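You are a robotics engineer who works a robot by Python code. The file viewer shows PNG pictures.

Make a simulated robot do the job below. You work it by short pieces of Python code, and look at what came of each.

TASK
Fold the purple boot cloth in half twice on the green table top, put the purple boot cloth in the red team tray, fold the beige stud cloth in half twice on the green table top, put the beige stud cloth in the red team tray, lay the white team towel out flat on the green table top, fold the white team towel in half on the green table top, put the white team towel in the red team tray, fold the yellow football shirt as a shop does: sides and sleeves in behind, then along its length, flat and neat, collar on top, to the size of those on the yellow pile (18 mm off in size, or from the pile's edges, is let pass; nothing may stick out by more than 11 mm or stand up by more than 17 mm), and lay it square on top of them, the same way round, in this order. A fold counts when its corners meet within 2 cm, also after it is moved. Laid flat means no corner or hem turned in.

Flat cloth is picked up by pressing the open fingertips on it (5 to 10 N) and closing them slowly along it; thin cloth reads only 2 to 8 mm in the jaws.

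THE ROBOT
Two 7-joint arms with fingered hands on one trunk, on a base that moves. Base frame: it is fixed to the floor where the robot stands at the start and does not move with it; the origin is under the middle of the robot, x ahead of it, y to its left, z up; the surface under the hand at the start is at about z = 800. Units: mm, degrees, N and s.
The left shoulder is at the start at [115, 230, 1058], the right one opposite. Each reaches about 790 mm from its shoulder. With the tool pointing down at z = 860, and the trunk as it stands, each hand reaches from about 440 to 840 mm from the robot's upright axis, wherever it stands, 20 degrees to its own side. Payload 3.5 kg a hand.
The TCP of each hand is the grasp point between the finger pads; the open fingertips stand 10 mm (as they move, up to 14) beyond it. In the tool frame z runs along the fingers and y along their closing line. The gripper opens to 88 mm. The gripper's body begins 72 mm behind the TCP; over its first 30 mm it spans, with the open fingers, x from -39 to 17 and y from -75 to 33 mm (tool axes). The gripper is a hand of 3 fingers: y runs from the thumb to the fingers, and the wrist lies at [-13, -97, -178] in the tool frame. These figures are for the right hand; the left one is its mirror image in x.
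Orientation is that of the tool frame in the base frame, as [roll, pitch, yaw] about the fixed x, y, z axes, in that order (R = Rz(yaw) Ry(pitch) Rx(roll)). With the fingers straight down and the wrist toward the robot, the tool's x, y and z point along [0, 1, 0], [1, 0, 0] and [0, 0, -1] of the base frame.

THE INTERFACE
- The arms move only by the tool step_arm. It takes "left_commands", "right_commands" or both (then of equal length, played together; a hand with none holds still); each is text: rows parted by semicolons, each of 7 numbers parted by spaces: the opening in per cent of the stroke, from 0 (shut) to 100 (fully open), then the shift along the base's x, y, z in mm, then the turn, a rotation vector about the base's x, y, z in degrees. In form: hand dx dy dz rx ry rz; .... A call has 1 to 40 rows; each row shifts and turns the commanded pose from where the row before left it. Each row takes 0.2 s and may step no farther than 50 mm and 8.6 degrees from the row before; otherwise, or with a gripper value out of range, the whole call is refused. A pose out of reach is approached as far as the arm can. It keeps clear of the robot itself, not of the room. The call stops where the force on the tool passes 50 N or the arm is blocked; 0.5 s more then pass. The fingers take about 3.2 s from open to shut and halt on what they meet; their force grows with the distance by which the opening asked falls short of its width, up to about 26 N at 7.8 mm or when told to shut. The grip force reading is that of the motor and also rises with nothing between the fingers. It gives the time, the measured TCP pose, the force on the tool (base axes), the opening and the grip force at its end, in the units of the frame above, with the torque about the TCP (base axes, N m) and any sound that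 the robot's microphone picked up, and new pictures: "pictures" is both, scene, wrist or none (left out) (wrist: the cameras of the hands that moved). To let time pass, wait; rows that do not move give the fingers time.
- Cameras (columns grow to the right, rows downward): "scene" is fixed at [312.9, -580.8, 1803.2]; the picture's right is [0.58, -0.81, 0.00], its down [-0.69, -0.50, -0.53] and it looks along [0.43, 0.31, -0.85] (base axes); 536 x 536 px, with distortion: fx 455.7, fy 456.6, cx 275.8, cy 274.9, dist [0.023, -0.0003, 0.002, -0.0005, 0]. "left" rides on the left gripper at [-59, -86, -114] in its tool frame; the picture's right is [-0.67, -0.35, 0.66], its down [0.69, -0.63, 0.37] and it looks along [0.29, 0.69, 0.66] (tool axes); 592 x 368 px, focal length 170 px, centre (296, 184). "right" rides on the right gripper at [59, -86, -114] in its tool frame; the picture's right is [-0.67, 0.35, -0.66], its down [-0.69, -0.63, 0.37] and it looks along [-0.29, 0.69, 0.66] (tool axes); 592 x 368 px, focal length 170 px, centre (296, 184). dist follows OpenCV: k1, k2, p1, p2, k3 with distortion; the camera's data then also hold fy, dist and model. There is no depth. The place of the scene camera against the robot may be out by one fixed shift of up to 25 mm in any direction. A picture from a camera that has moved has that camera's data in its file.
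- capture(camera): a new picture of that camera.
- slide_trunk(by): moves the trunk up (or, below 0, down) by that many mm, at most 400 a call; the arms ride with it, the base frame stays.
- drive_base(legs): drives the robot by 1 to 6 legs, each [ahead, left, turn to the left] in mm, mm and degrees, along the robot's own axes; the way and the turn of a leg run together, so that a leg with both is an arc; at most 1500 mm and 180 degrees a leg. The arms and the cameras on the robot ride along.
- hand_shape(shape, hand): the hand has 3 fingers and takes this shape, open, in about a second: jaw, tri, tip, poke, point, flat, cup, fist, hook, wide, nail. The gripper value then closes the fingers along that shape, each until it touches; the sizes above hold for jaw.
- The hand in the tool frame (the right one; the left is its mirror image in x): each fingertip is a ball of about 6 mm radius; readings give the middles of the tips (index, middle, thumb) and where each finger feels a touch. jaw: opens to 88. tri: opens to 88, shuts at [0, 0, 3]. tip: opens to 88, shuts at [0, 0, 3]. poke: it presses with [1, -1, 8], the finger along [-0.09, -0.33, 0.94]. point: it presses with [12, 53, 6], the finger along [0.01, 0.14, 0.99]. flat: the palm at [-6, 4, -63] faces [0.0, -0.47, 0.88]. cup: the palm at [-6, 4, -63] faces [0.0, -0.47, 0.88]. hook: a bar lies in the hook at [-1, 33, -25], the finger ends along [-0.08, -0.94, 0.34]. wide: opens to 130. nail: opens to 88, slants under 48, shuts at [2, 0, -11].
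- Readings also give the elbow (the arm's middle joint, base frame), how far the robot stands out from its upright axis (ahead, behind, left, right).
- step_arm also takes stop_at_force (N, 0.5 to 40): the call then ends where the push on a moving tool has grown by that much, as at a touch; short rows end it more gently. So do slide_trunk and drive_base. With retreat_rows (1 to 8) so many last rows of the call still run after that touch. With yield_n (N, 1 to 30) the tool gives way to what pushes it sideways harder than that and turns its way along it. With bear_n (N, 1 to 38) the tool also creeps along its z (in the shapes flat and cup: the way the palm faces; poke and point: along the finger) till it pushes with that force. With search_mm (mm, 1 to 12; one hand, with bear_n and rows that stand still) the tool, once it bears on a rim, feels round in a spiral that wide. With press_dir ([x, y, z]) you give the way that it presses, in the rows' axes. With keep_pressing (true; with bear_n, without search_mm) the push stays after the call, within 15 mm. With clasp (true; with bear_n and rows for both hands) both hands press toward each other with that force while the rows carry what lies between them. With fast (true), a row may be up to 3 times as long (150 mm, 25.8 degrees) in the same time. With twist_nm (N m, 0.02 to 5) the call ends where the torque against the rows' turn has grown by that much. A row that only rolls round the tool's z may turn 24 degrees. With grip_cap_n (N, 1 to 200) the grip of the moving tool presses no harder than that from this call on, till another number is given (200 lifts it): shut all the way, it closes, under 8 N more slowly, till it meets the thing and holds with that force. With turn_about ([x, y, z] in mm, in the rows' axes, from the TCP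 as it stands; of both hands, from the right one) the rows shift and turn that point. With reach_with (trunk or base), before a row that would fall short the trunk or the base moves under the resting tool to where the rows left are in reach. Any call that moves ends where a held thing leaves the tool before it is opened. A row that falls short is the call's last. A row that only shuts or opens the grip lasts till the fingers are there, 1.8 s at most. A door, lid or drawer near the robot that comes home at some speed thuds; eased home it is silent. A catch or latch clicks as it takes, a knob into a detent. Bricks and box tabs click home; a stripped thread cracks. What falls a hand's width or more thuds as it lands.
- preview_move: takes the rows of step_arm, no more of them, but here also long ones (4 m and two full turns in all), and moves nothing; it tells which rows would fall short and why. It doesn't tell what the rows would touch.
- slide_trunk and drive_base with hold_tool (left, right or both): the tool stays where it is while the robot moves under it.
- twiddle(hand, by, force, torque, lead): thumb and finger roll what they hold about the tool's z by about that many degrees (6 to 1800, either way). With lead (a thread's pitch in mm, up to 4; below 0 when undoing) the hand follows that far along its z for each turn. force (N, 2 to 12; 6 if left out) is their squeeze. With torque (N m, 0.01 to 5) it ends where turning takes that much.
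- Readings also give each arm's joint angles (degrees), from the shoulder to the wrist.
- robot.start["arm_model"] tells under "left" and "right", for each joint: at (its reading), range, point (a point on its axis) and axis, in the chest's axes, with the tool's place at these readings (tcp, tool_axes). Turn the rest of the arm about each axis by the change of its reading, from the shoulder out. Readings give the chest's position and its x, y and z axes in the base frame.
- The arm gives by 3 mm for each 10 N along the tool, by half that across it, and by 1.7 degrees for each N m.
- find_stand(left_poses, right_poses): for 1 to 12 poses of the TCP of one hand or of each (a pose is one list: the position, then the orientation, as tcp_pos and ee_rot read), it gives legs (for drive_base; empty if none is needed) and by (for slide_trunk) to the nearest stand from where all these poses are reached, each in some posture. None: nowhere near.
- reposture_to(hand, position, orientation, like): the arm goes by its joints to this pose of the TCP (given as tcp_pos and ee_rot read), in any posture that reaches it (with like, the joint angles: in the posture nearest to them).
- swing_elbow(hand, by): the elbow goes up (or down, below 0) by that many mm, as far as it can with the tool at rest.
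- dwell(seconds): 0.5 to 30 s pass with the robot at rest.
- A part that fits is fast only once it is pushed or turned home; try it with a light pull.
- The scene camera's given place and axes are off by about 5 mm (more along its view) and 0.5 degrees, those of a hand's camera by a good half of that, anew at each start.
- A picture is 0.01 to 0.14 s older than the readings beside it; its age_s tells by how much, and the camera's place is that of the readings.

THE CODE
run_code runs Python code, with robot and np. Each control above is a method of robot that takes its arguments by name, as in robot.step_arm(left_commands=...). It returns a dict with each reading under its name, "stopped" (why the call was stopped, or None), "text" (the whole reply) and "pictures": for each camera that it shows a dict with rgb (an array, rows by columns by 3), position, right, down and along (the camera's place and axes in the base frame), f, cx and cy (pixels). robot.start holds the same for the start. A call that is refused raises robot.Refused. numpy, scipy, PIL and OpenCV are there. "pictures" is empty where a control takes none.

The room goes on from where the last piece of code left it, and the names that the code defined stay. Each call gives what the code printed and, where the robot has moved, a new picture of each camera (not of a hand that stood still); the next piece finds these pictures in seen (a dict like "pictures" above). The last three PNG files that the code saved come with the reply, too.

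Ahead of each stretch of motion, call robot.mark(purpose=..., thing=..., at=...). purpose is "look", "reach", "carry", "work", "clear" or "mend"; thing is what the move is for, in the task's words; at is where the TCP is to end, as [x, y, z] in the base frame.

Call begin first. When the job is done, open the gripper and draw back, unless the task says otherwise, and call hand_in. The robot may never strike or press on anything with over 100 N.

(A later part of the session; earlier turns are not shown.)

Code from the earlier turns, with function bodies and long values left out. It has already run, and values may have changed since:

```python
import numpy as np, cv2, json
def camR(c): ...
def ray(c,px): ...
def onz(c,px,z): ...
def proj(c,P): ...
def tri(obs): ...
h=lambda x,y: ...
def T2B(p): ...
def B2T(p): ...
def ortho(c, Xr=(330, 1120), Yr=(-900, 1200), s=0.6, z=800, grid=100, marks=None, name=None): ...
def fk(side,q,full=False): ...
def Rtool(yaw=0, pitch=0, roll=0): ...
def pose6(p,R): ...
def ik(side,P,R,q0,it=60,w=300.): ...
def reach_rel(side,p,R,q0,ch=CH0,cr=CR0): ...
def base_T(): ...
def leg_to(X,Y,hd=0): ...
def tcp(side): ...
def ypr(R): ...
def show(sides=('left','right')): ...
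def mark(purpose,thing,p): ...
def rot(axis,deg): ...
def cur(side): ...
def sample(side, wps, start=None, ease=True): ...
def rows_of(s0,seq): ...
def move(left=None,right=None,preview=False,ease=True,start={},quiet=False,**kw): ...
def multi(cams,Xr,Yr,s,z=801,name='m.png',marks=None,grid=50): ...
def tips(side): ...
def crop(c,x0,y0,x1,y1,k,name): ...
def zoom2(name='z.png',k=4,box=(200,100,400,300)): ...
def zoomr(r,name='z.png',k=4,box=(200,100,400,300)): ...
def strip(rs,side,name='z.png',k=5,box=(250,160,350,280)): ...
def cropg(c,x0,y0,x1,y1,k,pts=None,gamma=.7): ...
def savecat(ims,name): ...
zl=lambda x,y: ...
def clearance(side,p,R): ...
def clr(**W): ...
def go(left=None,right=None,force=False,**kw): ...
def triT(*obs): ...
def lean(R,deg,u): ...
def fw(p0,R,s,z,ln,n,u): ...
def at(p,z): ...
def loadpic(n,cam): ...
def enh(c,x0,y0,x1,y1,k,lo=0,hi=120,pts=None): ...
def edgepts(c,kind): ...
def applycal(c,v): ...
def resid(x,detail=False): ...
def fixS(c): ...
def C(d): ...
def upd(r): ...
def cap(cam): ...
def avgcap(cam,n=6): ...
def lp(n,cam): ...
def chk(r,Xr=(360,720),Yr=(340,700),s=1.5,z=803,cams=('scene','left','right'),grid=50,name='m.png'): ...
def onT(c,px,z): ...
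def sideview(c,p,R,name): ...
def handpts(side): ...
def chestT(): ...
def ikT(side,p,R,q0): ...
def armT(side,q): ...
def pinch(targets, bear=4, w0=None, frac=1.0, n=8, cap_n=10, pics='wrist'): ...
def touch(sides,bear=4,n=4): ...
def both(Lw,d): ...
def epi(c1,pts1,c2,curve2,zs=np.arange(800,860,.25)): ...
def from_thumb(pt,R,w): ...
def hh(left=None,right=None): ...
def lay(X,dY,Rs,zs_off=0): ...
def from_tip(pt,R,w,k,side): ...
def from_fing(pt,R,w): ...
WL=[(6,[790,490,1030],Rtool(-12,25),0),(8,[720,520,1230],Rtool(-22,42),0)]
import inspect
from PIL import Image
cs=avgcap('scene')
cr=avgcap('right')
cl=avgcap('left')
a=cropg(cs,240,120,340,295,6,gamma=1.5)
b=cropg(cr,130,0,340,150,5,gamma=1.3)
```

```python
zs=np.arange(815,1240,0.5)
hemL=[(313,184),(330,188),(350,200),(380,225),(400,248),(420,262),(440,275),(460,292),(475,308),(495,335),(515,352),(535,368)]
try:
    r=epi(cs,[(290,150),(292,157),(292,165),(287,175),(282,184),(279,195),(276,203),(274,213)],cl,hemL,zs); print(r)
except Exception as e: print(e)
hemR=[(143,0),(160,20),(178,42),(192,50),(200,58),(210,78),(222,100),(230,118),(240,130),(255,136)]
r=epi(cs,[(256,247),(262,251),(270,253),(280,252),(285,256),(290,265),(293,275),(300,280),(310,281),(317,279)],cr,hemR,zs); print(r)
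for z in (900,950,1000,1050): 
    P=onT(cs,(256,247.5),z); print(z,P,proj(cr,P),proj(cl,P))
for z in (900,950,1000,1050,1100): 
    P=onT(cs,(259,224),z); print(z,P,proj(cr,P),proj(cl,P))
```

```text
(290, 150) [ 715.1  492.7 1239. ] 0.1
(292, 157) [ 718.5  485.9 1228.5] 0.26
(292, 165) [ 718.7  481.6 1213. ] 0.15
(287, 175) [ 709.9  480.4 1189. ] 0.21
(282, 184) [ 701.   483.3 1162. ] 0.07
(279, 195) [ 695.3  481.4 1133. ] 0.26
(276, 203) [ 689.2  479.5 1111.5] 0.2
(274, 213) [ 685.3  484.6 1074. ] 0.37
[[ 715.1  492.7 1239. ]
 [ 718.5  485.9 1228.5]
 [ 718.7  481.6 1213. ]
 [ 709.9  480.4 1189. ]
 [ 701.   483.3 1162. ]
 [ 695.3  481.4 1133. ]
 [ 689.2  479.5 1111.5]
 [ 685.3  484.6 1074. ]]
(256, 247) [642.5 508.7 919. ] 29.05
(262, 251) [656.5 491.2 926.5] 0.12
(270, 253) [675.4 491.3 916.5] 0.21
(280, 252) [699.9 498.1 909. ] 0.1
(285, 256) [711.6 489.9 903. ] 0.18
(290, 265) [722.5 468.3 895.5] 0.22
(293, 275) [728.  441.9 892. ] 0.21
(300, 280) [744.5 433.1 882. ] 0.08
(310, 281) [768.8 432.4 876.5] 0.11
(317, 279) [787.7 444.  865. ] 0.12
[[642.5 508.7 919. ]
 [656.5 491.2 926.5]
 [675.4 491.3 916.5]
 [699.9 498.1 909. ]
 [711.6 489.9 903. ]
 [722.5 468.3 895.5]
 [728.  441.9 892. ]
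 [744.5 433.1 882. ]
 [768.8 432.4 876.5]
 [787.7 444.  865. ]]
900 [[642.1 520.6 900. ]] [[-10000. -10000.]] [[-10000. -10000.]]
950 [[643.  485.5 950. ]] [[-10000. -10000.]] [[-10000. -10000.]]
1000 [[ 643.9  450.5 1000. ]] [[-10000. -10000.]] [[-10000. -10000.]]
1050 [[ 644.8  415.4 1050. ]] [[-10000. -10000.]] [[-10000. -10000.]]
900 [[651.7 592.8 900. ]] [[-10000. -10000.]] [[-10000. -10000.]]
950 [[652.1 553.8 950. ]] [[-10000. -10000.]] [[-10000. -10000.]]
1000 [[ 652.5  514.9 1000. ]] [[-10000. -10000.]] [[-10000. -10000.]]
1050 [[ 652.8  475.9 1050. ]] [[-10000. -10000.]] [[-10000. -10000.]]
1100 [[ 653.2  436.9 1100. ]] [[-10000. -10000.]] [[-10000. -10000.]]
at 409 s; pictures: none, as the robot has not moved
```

```python
am=robot.start['arm_model']['right']
print([ (j.get('range')) for j in am['joints']] if 'joints' in am else am)
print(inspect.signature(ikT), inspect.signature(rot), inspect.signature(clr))
def Raxes(y,z):
    z=np.array(z,float); z/=np.linalg.norm(z); y=np.array(y,float); y-=z*(y@z); y/=np.linalg.norm(y); return np.column_stack([np.cross(y,z),y,z])
def dirv(az,el):
    a,e=np.radians([az,el]); return np.array([np.cos(a)*np.cos(e),np.sin(a)*np.cos(e),np.sin(e)])
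for az in (0,20,-20):
  for el in (-45,-25,-5):
    R=Raxes(dirv(az+90,0),dirv(az,el))
    print('v1',az,el,ikT('right',[662,490,950],R,None))
for az in (0,20,40):
  for el in (-25,):
    R=Raxes(dirv(az-90,0),dirv(az,el))
    print('hs',az,el,ikT('right',[662,490,950],R,None))
```

```text
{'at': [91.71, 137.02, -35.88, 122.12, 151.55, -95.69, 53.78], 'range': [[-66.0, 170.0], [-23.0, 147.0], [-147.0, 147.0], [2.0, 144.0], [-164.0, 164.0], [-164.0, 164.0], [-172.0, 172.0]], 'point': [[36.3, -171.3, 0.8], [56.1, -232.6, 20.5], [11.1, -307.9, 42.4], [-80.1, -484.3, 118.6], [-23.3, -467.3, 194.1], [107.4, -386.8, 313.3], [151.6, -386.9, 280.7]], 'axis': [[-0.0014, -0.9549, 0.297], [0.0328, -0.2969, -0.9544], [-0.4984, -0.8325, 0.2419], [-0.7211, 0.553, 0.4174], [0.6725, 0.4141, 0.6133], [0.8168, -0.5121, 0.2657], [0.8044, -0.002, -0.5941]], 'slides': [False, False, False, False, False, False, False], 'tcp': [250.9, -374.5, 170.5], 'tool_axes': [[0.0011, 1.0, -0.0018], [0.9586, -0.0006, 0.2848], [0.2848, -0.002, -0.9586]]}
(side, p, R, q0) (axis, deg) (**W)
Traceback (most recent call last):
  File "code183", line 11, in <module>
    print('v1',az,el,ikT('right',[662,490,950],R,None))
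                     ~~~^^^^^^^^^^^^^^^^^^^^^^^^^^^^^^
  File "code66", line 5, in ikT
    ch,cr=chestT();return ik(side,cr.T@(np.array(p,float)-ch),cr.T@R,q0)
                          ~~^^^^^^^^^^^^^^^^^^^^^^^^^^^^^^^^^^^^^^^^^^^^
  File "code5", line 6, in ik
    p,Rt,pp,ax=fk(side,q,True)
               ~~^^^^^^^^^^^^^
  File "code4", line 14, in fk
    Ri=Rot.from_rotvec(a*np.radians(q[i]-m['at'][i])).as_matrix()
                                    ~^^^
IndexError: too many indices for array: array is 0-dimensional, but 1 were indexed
at 409 s; pictures: none, as the robot has not moved
```

```python
q0=np.array([76, 66, -38, 104, 92, -72, 39.])
def pik(side,p,R,q0):
    o=ikT(side,p,R,np.array(q0,float))
    return [np.round(x,1).tolist() if hasattr(x,'__len__') else round(float(x),2) for x in o] if isinstance(o,tuple) else np.round(o,0)
for az in (0,20,-20):
  for el in (-45,-25,-5):
    R=Raxes(dirv(az+90,0),dirv(az,el))
    print('v1',az,el,pik('right',[662,490,950],R,q0))
for az in (0,20,40):
  for el in (-25,):
    R=Raxes(dirv(az-90,0),dirv(az,el))
    print('hs',az,el,pik('right',[662,490,950],R,q0))
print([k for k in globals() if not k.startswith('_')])
```

```text
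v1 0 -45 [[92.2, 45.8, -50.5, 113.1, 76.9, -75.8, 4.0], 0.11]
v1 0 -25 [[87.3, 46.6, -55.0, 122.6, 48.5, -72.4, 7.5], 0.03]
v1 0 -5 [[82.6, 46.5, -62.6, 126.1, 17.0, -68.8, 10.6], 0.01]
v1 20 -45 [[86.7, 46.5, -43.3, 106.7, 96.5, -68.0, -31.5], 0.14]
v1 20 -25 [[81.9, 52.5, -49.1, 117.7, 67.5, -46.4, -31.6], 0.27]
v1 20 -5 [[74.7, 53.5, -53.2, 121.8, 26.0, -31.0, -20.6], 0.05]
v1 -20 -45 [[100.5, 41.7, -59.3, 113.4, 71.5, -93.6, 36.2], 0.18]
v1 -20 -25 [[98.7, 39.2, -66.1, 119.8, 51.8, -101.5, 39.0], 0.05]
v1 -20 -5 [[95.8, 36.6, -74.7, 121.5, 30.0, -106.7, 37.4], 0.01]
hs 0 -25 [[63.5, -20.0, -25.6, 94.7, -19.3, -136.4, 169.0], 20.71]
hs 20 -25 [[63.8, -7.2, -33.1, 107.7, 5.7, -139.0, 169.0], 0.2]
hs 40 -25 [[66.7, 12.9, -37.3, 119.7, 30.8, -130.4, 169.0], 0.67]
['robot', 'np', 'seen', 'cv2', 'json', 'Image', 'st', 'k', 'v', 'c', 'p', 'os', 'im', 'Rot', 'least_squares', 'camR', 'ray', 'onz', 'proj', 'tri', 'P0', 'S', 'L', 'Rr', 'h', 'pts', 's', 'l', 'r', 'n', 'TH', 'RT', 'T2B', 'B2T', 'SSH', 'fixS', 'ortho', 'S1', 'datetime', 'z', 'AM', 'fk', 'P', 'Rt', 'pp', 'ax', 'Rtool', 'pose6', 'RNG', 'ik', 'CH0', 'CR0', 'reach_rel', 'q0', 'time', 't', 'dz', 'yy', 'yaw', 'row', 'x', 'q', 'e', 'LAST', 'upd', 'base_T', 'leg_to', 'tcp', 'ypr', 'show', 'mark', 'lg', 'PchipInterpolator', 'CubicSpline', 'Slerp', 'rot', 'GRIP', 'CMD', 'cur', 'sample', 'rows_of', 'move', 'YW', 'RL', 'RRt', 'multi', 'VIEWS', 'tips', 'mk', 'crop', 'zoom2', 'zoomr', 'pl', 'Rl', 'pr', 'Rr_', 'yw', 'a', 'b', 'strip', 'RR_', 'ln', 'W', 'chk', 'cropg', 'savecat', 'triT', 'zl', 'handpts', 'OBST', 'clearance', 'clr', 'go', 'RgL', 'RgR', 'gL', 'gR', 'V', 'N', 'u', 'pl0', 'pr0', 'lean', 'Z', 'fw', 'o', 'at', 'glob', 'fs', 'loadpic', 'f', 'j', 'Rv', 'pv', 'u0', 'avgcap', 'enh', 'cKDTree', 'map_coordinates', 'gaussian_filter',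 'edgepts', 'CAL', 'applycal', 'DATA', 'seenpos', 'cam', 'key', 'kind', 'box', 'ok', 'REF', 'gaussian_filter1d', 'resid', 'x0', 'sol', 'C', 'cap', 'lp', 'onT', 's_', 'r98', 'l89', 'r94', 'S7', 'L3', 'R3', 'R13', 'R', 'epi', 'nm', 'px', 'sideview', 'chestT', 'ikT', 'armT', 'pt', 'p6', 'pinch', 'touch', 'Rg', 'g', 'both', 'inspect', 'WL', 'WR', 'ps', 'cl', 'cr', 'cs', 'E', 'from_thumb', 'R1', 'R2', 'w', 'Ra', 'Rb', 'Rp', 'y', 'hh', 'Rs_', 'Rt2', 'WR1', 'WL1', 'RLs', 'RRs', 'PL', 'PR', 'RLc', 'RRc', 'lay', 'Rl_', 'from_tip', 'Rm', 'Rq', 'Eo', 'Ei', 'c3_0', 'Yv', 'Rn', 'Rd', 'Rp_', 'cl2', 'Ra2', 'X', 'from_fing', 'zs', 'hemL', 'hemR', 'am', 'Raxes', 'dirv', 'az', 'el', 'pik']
at 409 s; pictures: none, as the robot has not moved
```

```python
Rv=Raxes(dirv(90,0),dirv(0,-35))
tgt=np.array([672,489,952.])
pre=tgt-75*Rv[:,2]
Rm=Raxes(dirv(68,0),dirv(0,-62))
mark('reach','white team towel',tgt)
W=[(5,np.array([625,385,975.]),Rm,40),(6,pre,Rv,44)]
r=go(right=W,pictures='both'); show()
cs=avgcap('scene'); cr=avgcap('right')
savecat([cropg(cs,210,170,330,295,6,pts=[tgt],gamma=1.4),cropg(cr,180,80,400,290,4,pts=[tgt],gamma=1.3)],'a.png')
```

```text
right clearance (139.9, 'table4')
right 11 rows, max step [37.8  8.3]
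t 411.9 stopped None base [8.830e+01 4.646e+02 4.000e-01] chest z 1018.0
  right [610.6 488.2 995.2] ypr [ 89.9   0.3 -55.1] w 42.5 gf 0.1 F [-1.4 -0.8 -0.2] q [96, 48, -49, 128, 72, -86, 18]
  >> ["right joints allow a turn about the tool's z of: [130.0, -260.0]"]
t 411.9 stopped None base [8.830e+01 4.646e+02 4.000e-01] chest z 1018.0
  left [ 719.7  520.8 1230. ] ypr [-21.8  42.1   0.1] w 12.5 gf 11.8 F [ 1.2  0.4 -0.5] q [128, 62, -62, 96, 79, -70, 74]
  right [610.6 488.2 995.2] ypr [ 89.9   0.3 -55.1] w 42.5 gf 0.1 F [-1.4 -0.8 -0.2] q [96, 48, -49, 128, 72, -86, 18]
at 412 s; pictures: scene, right, a.png
```

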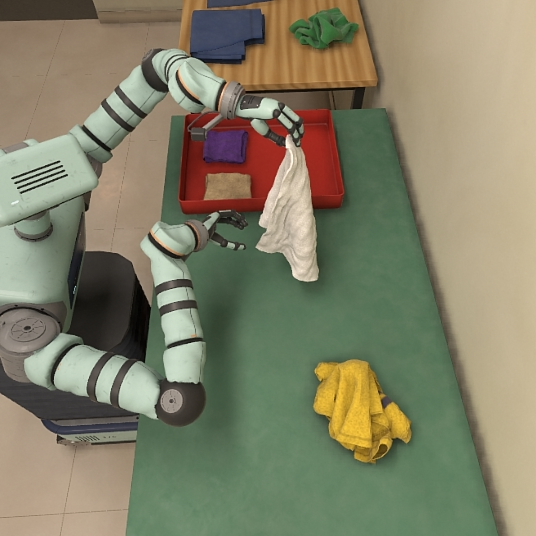

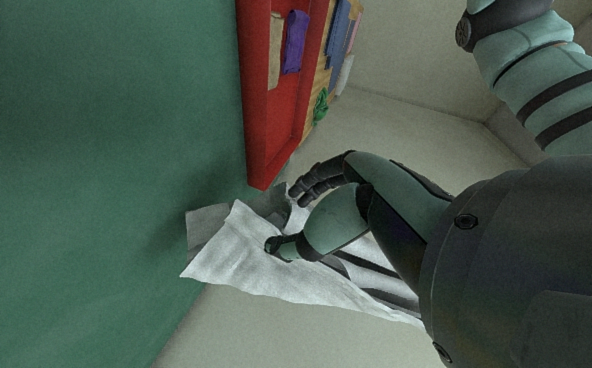

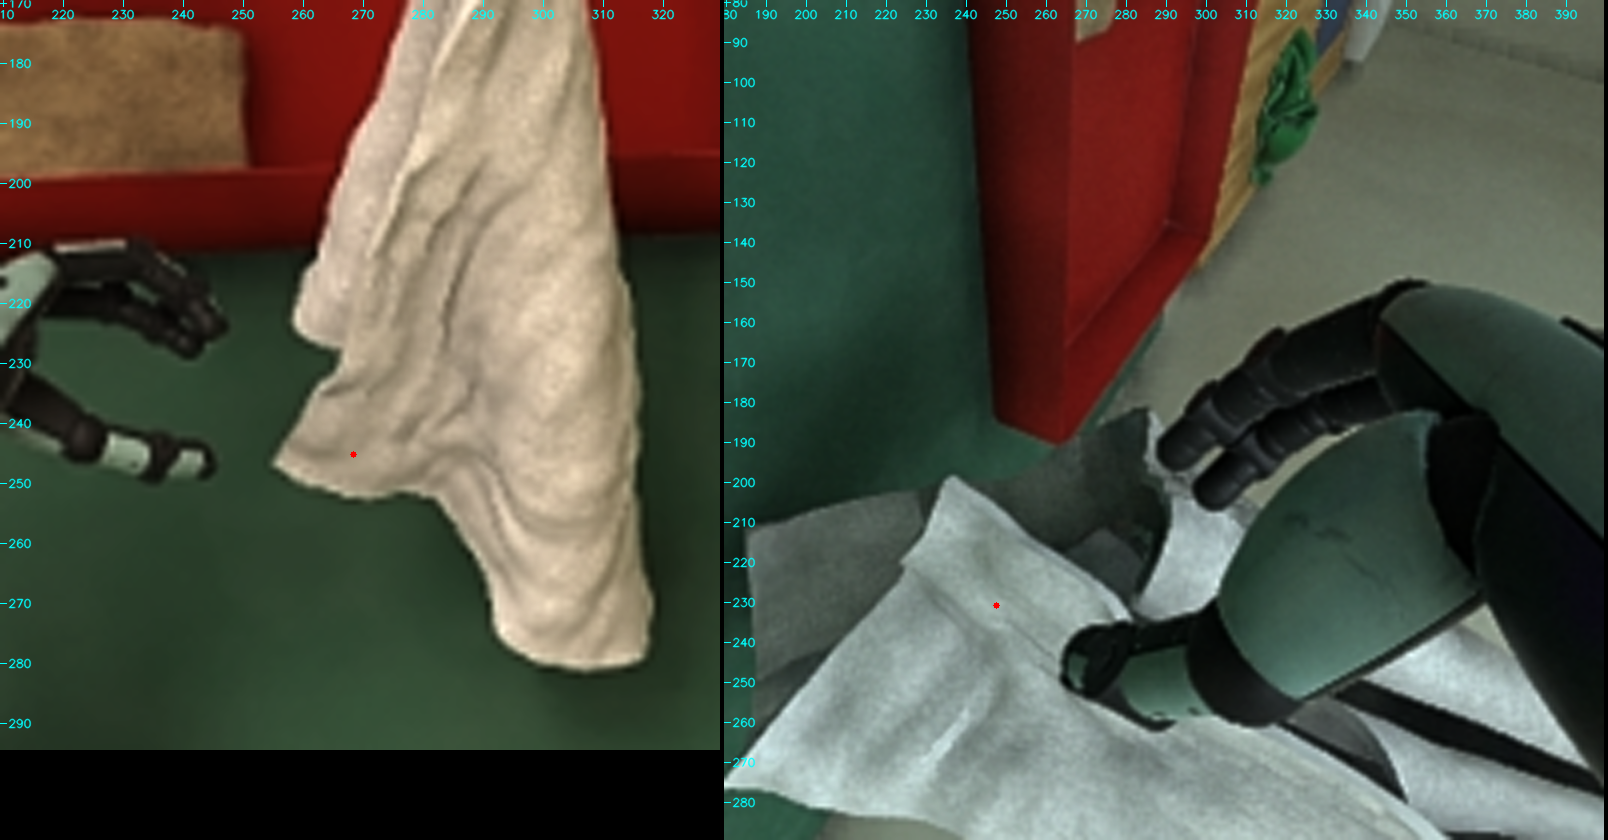

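```python
print(triT((cs,(255,246.5)),(cr,(236.5,198.5))))
zs=np.arange(815,1240,0.5)
hemR=[(236.5,198.5),(250,208),(265,220),(277,228),(283,233)]
r=epi(cs,[(258,242),(261,237),(264,233),(266,229),(267,224)],cr,hemR,zs)
hemR=[(236.5,198.5),(231,210),(224,220),(222,226),(205,245),(190,262),(180,276)]
r=epi(cs,[(258,248.5),(262,250.5),(270,252),(280,251.5),(285,256)],cr,hemR,zs)
print(triT((cs,(259,224)),(cr,(286,182))), triT((cs,(259,224)),(cr,(283,231))))
savecat([cropg(cr,170,160,380,310,6,pts=[tgt],gamma=1.0)],'a.png')
```

```text
([640.2, 503.0, 930.6], [[-0.1, -0.3], [-0.6, 0.3]])
(258, 242) [648.  504.2 945.5] 0.13
(261, 237) [655.7 501.1 969. ] 0.04
(264, 233) [662.9 502.1 982.5] 0.1
(266, 229) [667.8 504.9 993.5] 3.26
(267, 224) [670.6 515.1 998.5] 11.11
(258, 248.5) [647.3 496.4 930. ] 0.1
(262, 250.5) [656.6 492.6 926.5] 0.19
(270, 252) [675.5 493.2 918. ] 0.16
(280, 251.5) [700.1 501.6 906. ] 0.07
(285, 256) [711.6 489.9 903. ] 0.22
([647.9, 551.9, 964.3], [[-1.9, -3.0], [-5.2, 3.8]]) ([655.6, 506.1, 996.8], [[1.5, 3.9], [7.1, -4.6]])
at 412 s; pictures: a.png
```

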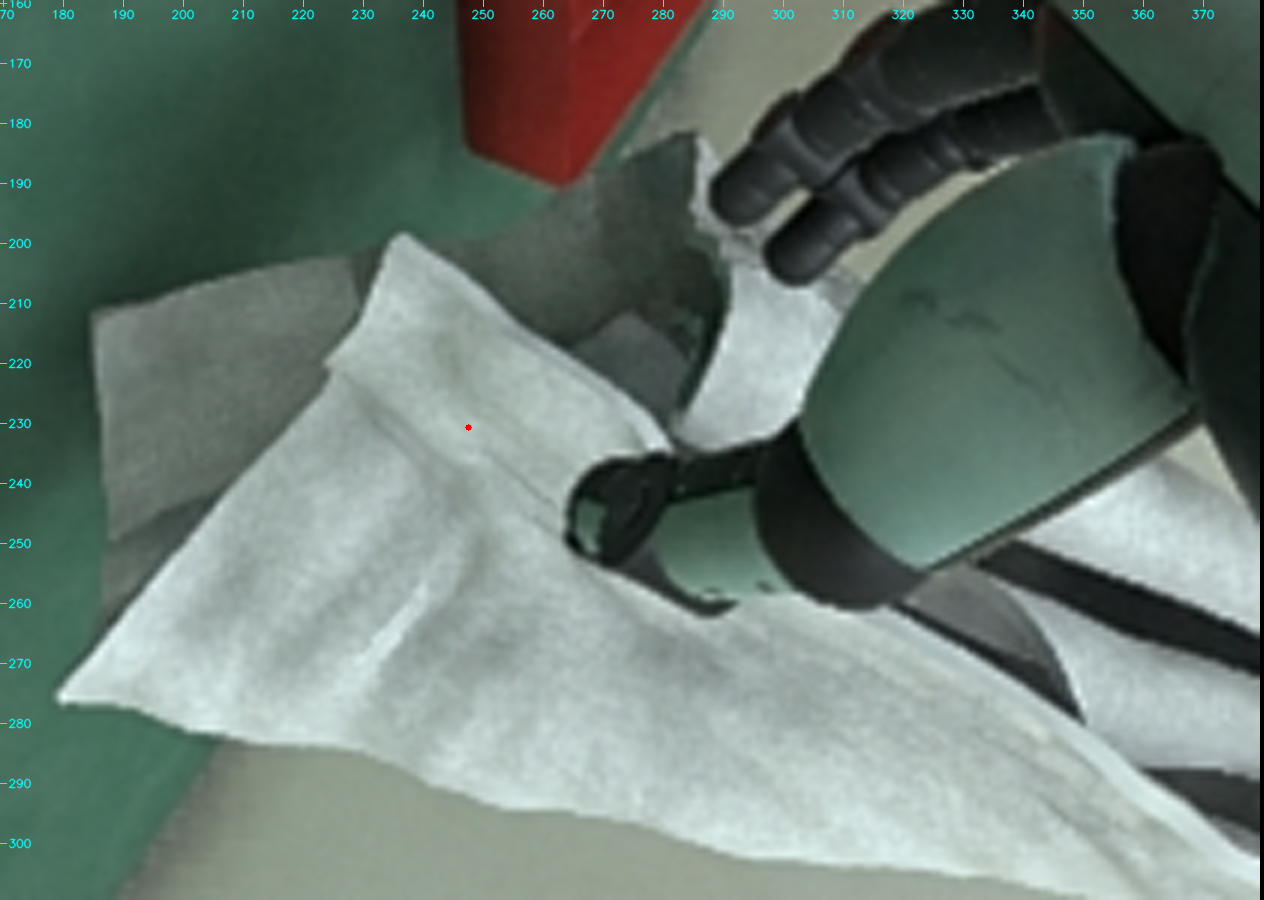

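```python
tgt=np.array([668,496,943.])
mark('reach','white team towel',tgt)
r=go(right=[(2,np.array([632,499,970.]),Rv,42),(3,tgt,Rv,36),(5,tgt,Rv,(28,0)),(2,tgt,Rv,0)],grip_cap_n=12,pictures='both'); show()
cs=avgcap('scene'); cr=avgcap('right')
savecat([cropg(cs,210,170,330,295,6,pts=[tgt],gamma=1.4),cropg(cr,200,120,400,300,4,pts=[tgt],gamma=1.0)],'a.png')
```

```text
right clearance (136.1, 'table0')
right 12 rows, max step [21.1  0.2]
t 416.4 stopped None base [8.830e+01 4.646e+02 4.000e-01] chest z 1017.6
  right [667.4 495.7 943.2] ypr [ 90.   -0.2 -55. ] w 6.6 gf 12.3 F [-1.1 -0.6  1.2] q [89, 44, -51, 117, 62, -76, 5]
  >> ["right joints allow a turn about the tool's z of: [120.0, -250.0]"]
t 416.4 stopped None base [8.830e+01 4.646e+02 4.000e-01] chest z 1017.6
  left [ 719.7  520.8 1230. ] ypr [-21.8  42.1   0.1] w 12.5 gf 12.2 F [ 2.5  0.4 -1.2] q [128, 62, -62, 96, 80, -70, 74]
  right [667.4 495.7 943.2] ypr [ 90.   -0.2 -55. ] w 6.6 gf 12.3 F [-1.1 -0.6  1.2] q [89, 44, -51, 117, 62, -76, 5]
at 417 s; pictures: scene, right, a.png
```

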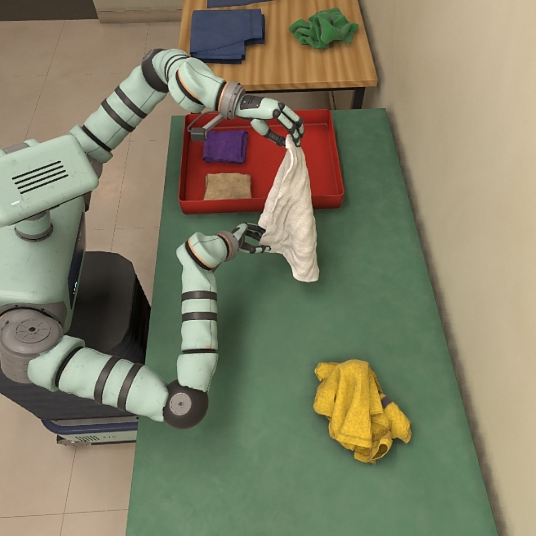

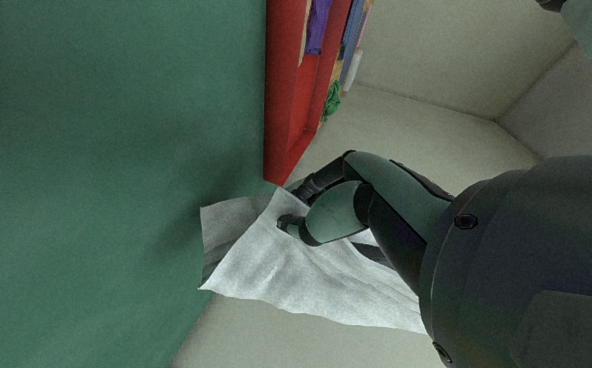

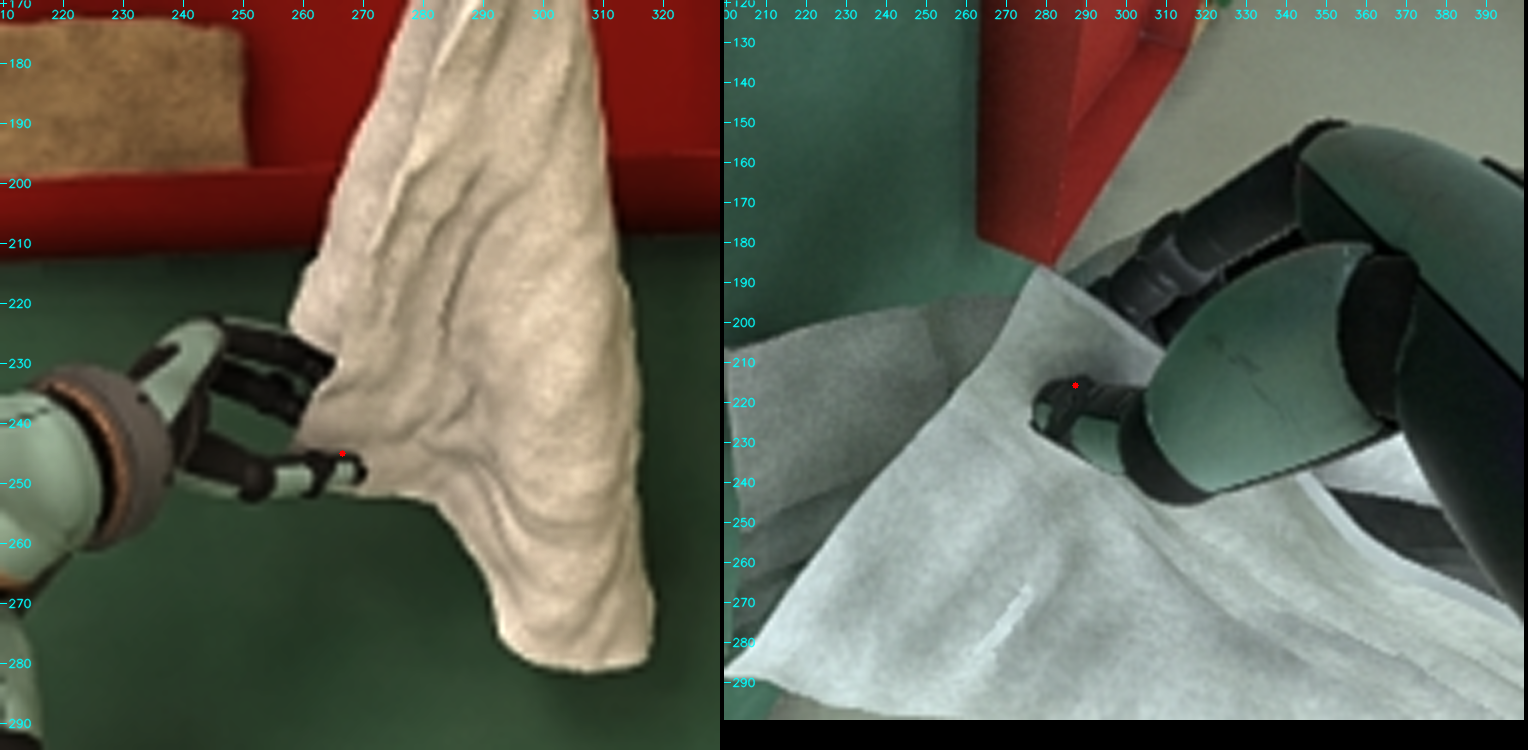

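```python
pL=tcp('left')[0] if isinstance(tcp('left'),tuple) else tcp('left'); print(tcp('left'),tcp('right'))
def Rro(yaw,tilt,pitch=0):
    # tool with given yaw/pitch, then tilted about its own y so that z leans toward -x
    return Rtool(yaw,pitch,-tilt)
print(np.round(Rro(90,55),2),np.round(Rv,2))
def spread_path(Y0=570,Xl=765,Xr=485):
    WL=[];WR=[]
    for n,th,zl,f in [(3,28,1230,.2),(3,48,1215,.45),(3,70,1160,.75),(4,90,1100,1.)]:
        l=np.array([720+(Xl-720)*f,521+(Y0-521)*f,zl]); d=285-5*f
        r_=l+d*np.array([-np.sin(np.radians(th)),0,-np.cos(np.radians(th))]); r_[1]=496+(Y0-496)*f
        WL.append((n,l,Rtool(-22-43*f,42-27*f),0)); WR.append((n,r_,Rro(90-10*f,55*(1-f)),0))
    return WL,WR
WL,WR=spread_path()
for n,Y,z in [(3,555,1045),(3,490,985),(3,420,915),(4,350,850)]:
    WL.append((n,np.array([765,Y,z+15]),Rtool(-65,15),0)); WR.append((n,np.array([485,Y,z]),Rro(80,0,10),0))
print(hh(WL,WR))
r=move(left=WL,right=WR,preview=True); print(r['text'] if isinstance(r,dict) else r)
```

```text
(array([ 719.66687259,  520.81854085, 1230.        ]), array([[ 0.36974619,  0.68896128,  0.62339403],
       [ 0.92913116, -0.27543035, -0.24668485],
       [ 0.00174533,  0.6704256 , -0.74197471]])) (array([667.37162219, 495.71601537, 943.2       ]), array([[-5.73572942e-01,  7.98420780e-04,  8.19154102e-01],
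       [-2.00215540e-03,  9.99995172e-01, -2.37659689e-03],
       [-8.19152044e-01, -3.00322548e-03, -5.73568574e-01]]))
[[-0.57  0.    0.82]
 [ 0.    1.   -0.  ]
 [-0.82  0.   -0.57]] [[-0.57  0.    0.82]
 [ 0.    1.    0.  ]
 [-0.82  0.   -0.57]]
hand-hand (140.7, 10)
140.7
left 26 rows, max step [34.5  5.1]
right 26 rows, max step [34.5  5.6]
every row is in reach
left fingertips at the last pose, as now bent (base frame): [[739.0, -390.0, 865.0], [753.0, -393.0, 866.0], [749.0, -376.0, 864.0]]
right fingertips at the last pose, as now bent (base frame): [[580.0, -155.0, 848.0], [589.0, -166.0, 849.0], [571.0, -164.0, 848.0]]
every row is in reach
left fingertips at the last pose, as now bent (base frame): [[739.0, -390.0, 865.0], [753.0, -393.0, 866.0], [749.0, -376.0, 864.0]]
right fingertips at the last pose, as now bent (base frame): [[580.0, -155.0, 848.0], [589.0, -166.0, 849.0], [571.0, -164.0, 848.0]]
at 417 s; pictures: scene
```

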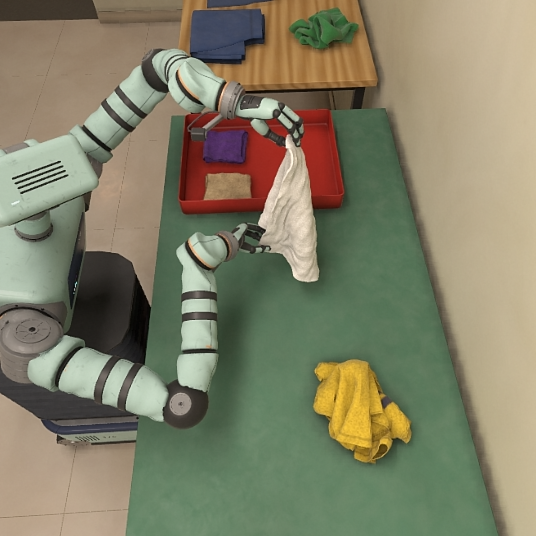

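```python
WL,WR=spread_path()
mark('work','white team towel',WR[-1][1])
r=go(left=WL,right=WR,pictures='both'); show()
cs=avgcap('scene')
savecat([cropg(cs,150,110,340,300,5,gamma=1.4)],'a.png')
```

```text
left clearance (280.3, 'trayR4')
right clearance (150.8, 'table0')
left 13 rows, max step [22.2  5.1]
right 13 rows, max step [33.3  5.6]
t 420.7 stopped None base [8.830e+01 4.646e+02 4.000e-01] chest z 1017.7
  left [ 765.8  568.5 1099.8] ypr [-65.2  14.9  -0.3] w 10.5 gf 11.8 F [ 0.8 -0.3 -0.2] q [114, 50, -50, 54, 138, -91, -4]
  right [ 485.6  570.8 1100.2] ypr [80.   0.3  0.2] w 5.9 gf 11.4 F [ 0.5 -0.9  0.1] q [126, 36, -50, 97, 133, -95, 46]
  >> ["left joints allow a turn about the tool's z of: [20.0, -130.0]", "right joints allow a turn about the tool's z of: [110.0, -50.0]"]
t 420.7 stopped None base [8.830e+01 4.646e+02 4.000e-01] chest z 1017.7
  left [ 765.8  568.5 1099.8] ypr [-65.2  14.9  -0.3] w 10.5 gf 11.8 F [ 0.8 -0.3 -0.2] q [114, 50, -50, 54, 138, -91, -4]
  right [ 485.6  570.8 1100.2] ypr [80.   0.3  0.2] w 5.9 gf 11.4 F [ 0.5 -0.9  0.1] q [126, 36, -50, 97, 133, -95, 46]
at 423 s; pictures: scene, right, left, a.png
```

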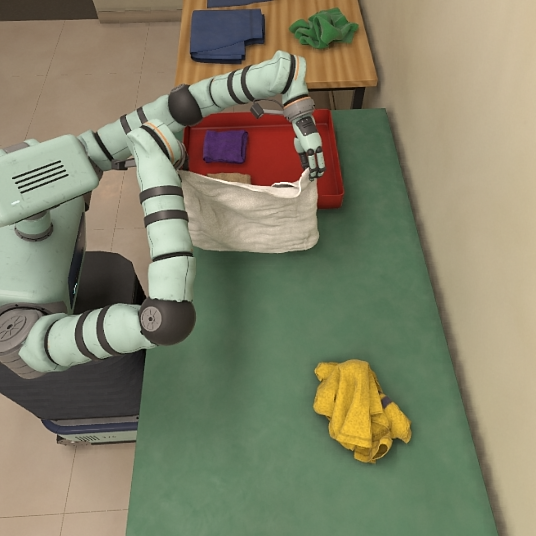

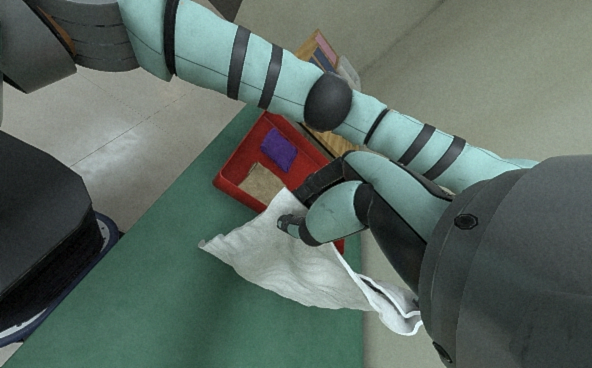

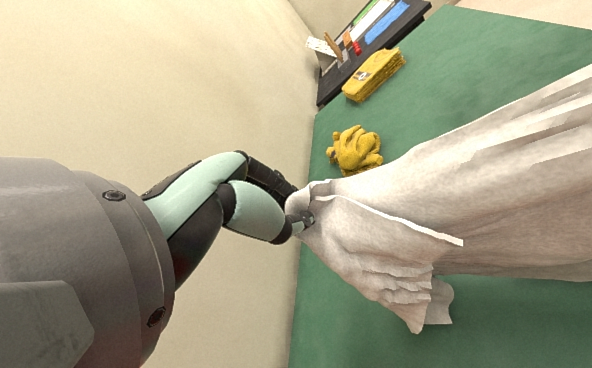

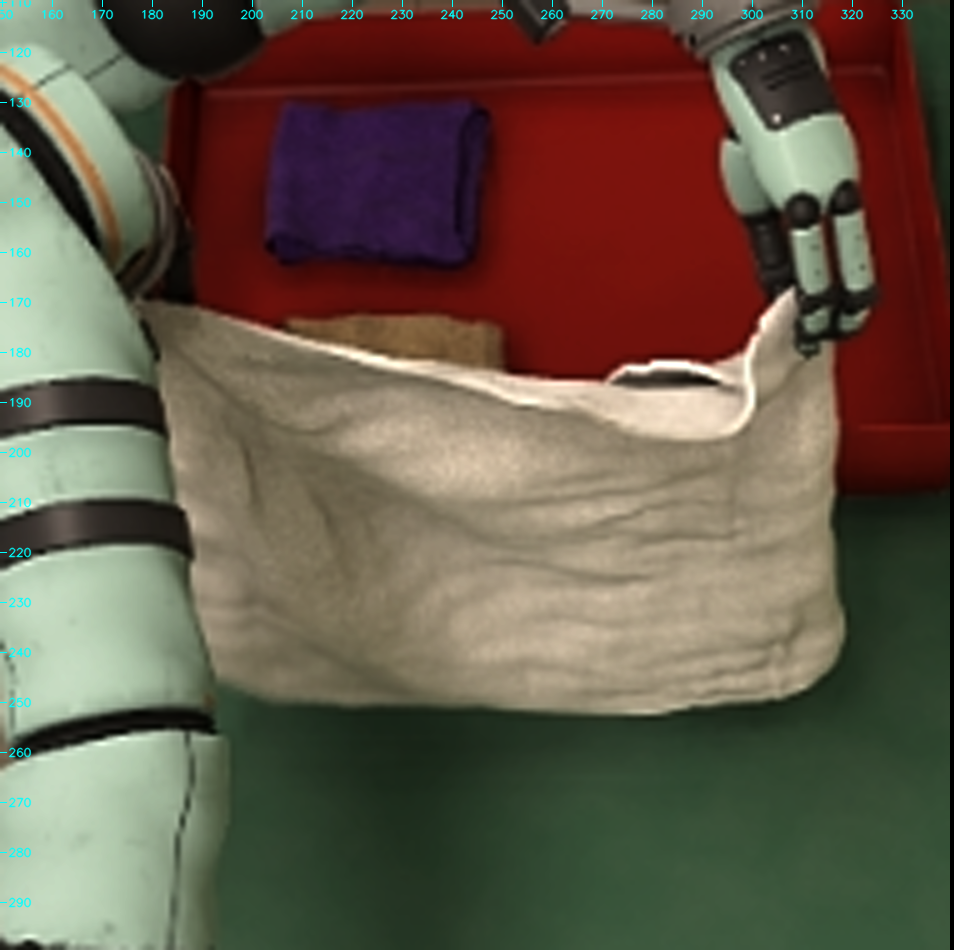

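```python
cr=avgcap('right'); cl=avgcap('left')
for z in (820,835,850,865): print(z,onT(cs,(250,250.5),z),onT(cr,(199,245),z),onT(cl,(452,323),z))
WL=[];WR=[]
for n,Y,z in [(3,555,1045),(3,490,985),(3,420,915),(4,345,850)]:
    WL.append((n,np.array([770,Y,z+15]),Rtool(-65,15),0)); WR.append((n,np.array([485,Y,z]),Rro(80,0,10),0))
mark('work','white team towel',WR[-1][1])
r=go(left=WL,right=WR,pictures='both'); show()
cs=avgcap('scene')
savecat([cropg(cs,150,190,340,380,5,gamma=1.4)],'a.png')
```

```text
820 [[624.4 567.7 820. ]] [[480.8 580.3 820. ]] [[739.4 612.9 820. ]]
835 [[624.9 557.4 835. ]] [[478.3 577.1 835. ]] [[736.3 614.3 835. ]]
850 [[625.5 547.  850. ]] [[475.8 574.  850. ]] [[733.3 615.7 850. ]]
865 [[626.  536.6 865. ]] [[473.4 570.8 865. ]] [[730.3 617.1 865. ]]
left clearance (83.4, 'table4')
right clearance (69.5, 'table5')
left 13 rows, max step [34.4  0.1]
right 13 rows, max step [34.4  3.2]
t 426.8 stopped None base [8.830e+01 4.646e+02 4.000e-01] chest z 1018.9
  left [769.2 344.8 865.3] ypr [-64.7  15.    0.1] w 10.5 gf 11.7 F [-0.1 -0.2  0.7] q [101, 22, -62, 53, 108, -52, -7]
  right [485.4 345.2 850. ] ypr [80.   9.5 -0.1] w 5.9 gf 11.9 F [0.1 0.2 1.2] q [50, 72, -24, 138, 113, -70, 8]
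  >> ["left joints allow a turn about the tool's z of: [20.0, -100.0]", "right joints allow a turn about the tool's z of: [20.0, -90.0]"]
t 426.8 stopped None base [8.830e+01 4.646e+02 4.000e-01] chest z 1018.9
  left [769.2 344.8 865.3] ypr [-64.7  15.    0.1] w 10.5 gf 11.7 F [-0.1 -0.2  0.7] q [101, 22, -62, 53, 108, -52, -7]
  right [485.4 345.2 850. ] ypr [80.   9.5 -0.1] w 5.9 gf 11.9 F [0.1 0.2 1.2] q [50, 72, -24, 138, 113, -70, 8]
at 427 s; pictures: scene, right, left, a.png
```

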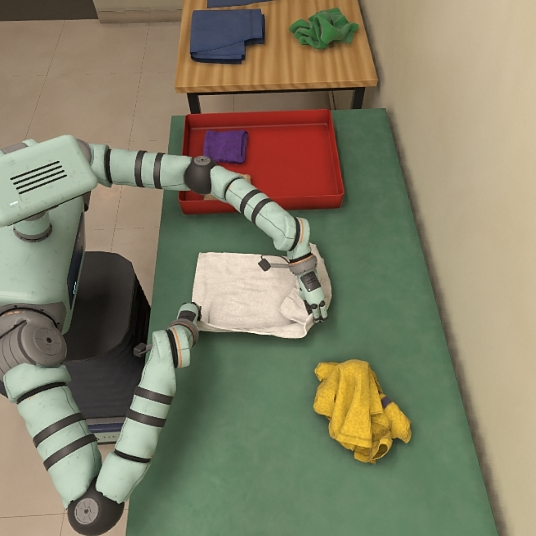

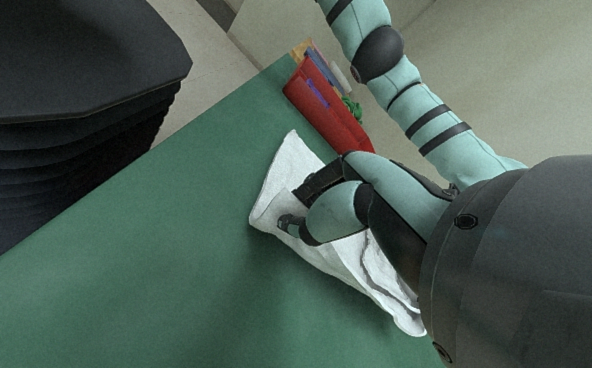

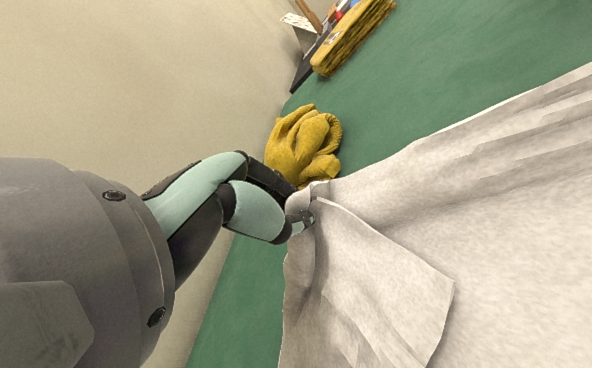

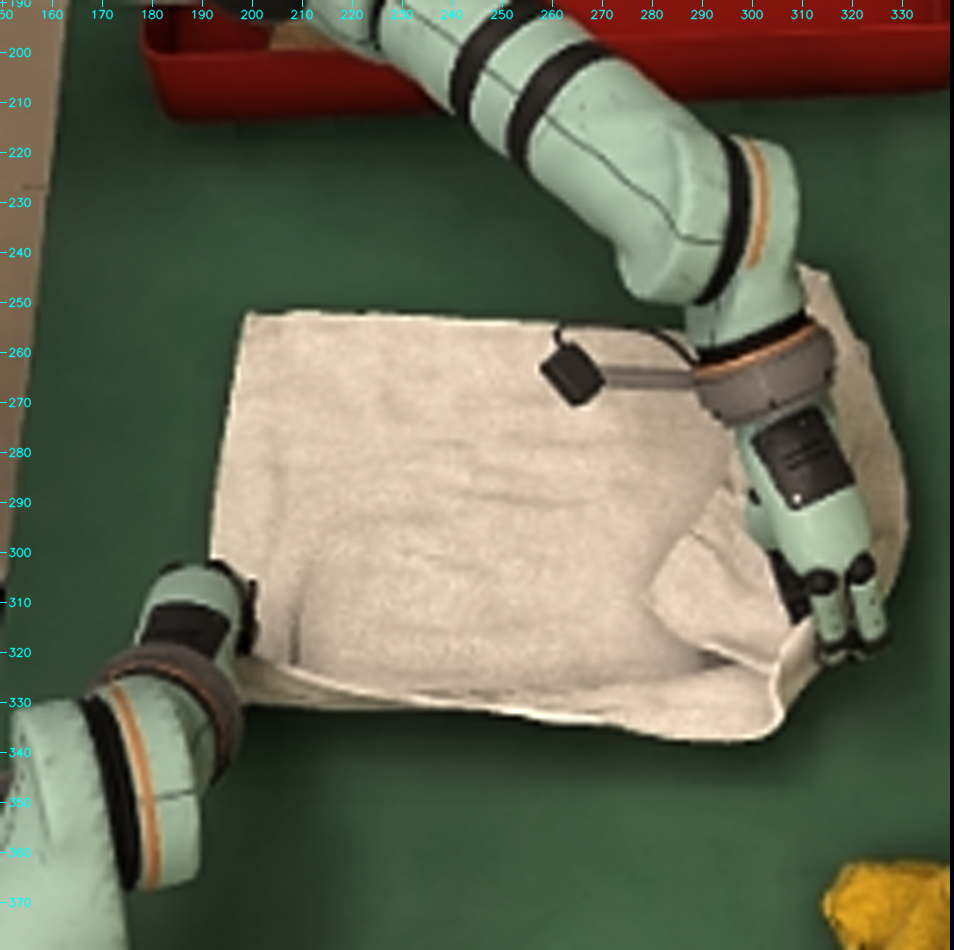

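```python
cr=avgcap('right'); cl=avgcap('left')
print('C',triT((cs,(198.5,252)),(cr,(293,128.5))))
print('A',triT((cs,(279,310)),(cl,(455,282))))
print('D?',onT(cs,(315,244),806))
multi([cs,cl,cr],(420,900),(280,660),1.3,z=805)
savecat([cropg(cl,270,160,500,368,5,gamma=1.6)],'a.png')
```

```text
C ([486.8, 574.2, 813.9], [[-0.0, -0.0], [0.0, 0.0]])
A ([690.3, 390.8, 812.1], [[-0.8, 0.2], [-4.0, 0.6]])
D? [[801.2 589.9 806. ]]
at 427 s; pictures: m.png, a.png
```

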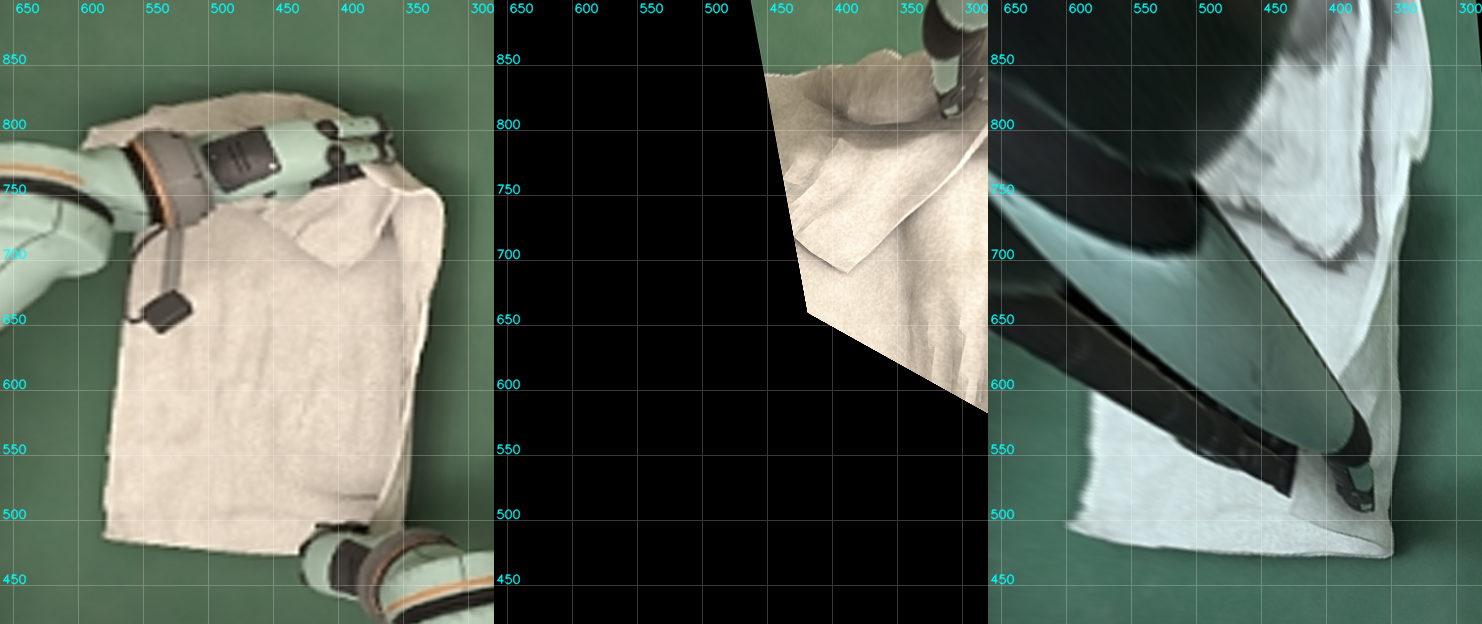

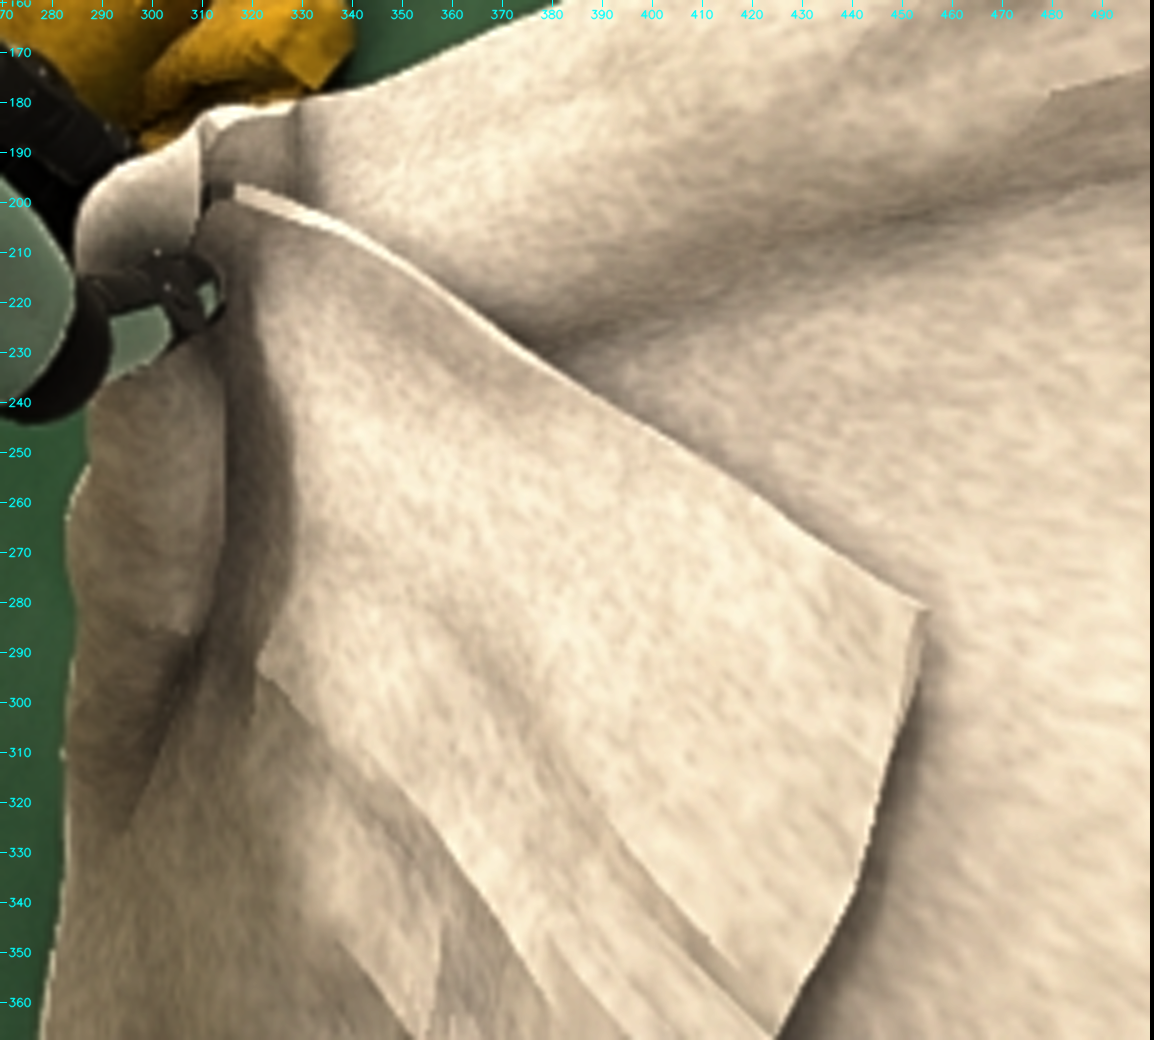

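```python
Rg=Rtool(-52,6); u=dirv(-52,0)
C_=np.array([487,574,0.])
pf=at(C_+45*u,812)
g=from_fing(pf,Rg,45); print(g)
p0,R0=tcp('left')
mark('clear','white team towel',p0+[0,15,45])
r=go(left=[(4,p0,R0,(14,45)),(2,p0+[-5,10,45],R0,45)],quiet=True)
mark('reach','white team towel',g)
W=[(6,np.array([620,480,915.]),Rtool(-58,10),45),(6,g+[0,0,32],Rg,45)]
r=go(left=W,pictures='both'); show()
cs=avgcap('scene'); cl=avgcap('left'); cr=avgcap('right')
multi([cs,cl,cr],(420,900),(280,660),1.3,z=806,marks=[pf,at(pf-57*u,808)])
```

```text
[496.86491518 561.37348437 812.17205032]
left clearance (83.7, 'table4')
  >> ["left joints allow a turn about the tool's z of: [20.0, -100.0]"]
left clearance (61.6, 'table5')
left 12 rows, max step [42.   1.4]
t 434.6 stopped stopped in row 12 (left hand): the arm was blocked (forearm on something outside); the commanded pose is now the measured one base [8.810e+01 4.645e+02 4.000e-01] chest z 1019.2
  left [501.2 560.8 850.8] ypr [-53.5   6.3   1.4] w 44.1 gf 0.0 F [ 0.8 -0.9  1.4] q [54, 54, -24, 144, 92, -99, 57]
  >> ["left joints allow a turn about the tool's z of: [130.0, 0.0]", 'the left forearm leant on something, up to 107 N', 'hardest press of base, trunk or arm so far: 62 N', 'stops so far: 1', 'stopped in row 12 (left hand): the arm was blocked (forearm on something outside); the commanded pose is now the measured one']
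t 434.6 stopped stopped in row 12 (left hand): the arm was blocked (forearm on something outside); the commanded pose is now the measured one base [8.810e+01 4.645e+02 4.000e-01] chest z 1019.2
  left [501.2 560.8 850.8] ypr [-53.5   6.3   1.4] w 44.1 gf 0.0 F [ 0.8 -0.9  1.4] q [54, 54, -24, 144, 92, -99, 57]
  right [484.7 345.1 851.1] ypr [80.   9.5 -0.2] w 5.9 gf 12.1 F [ 0.7 -0.1  0.2] q [50, 72, -24, 138, 113, -70, 8]
at 435 s; hardest press of base, trunk or arm so far: 62 N; pictures: scene, left, m.png
```

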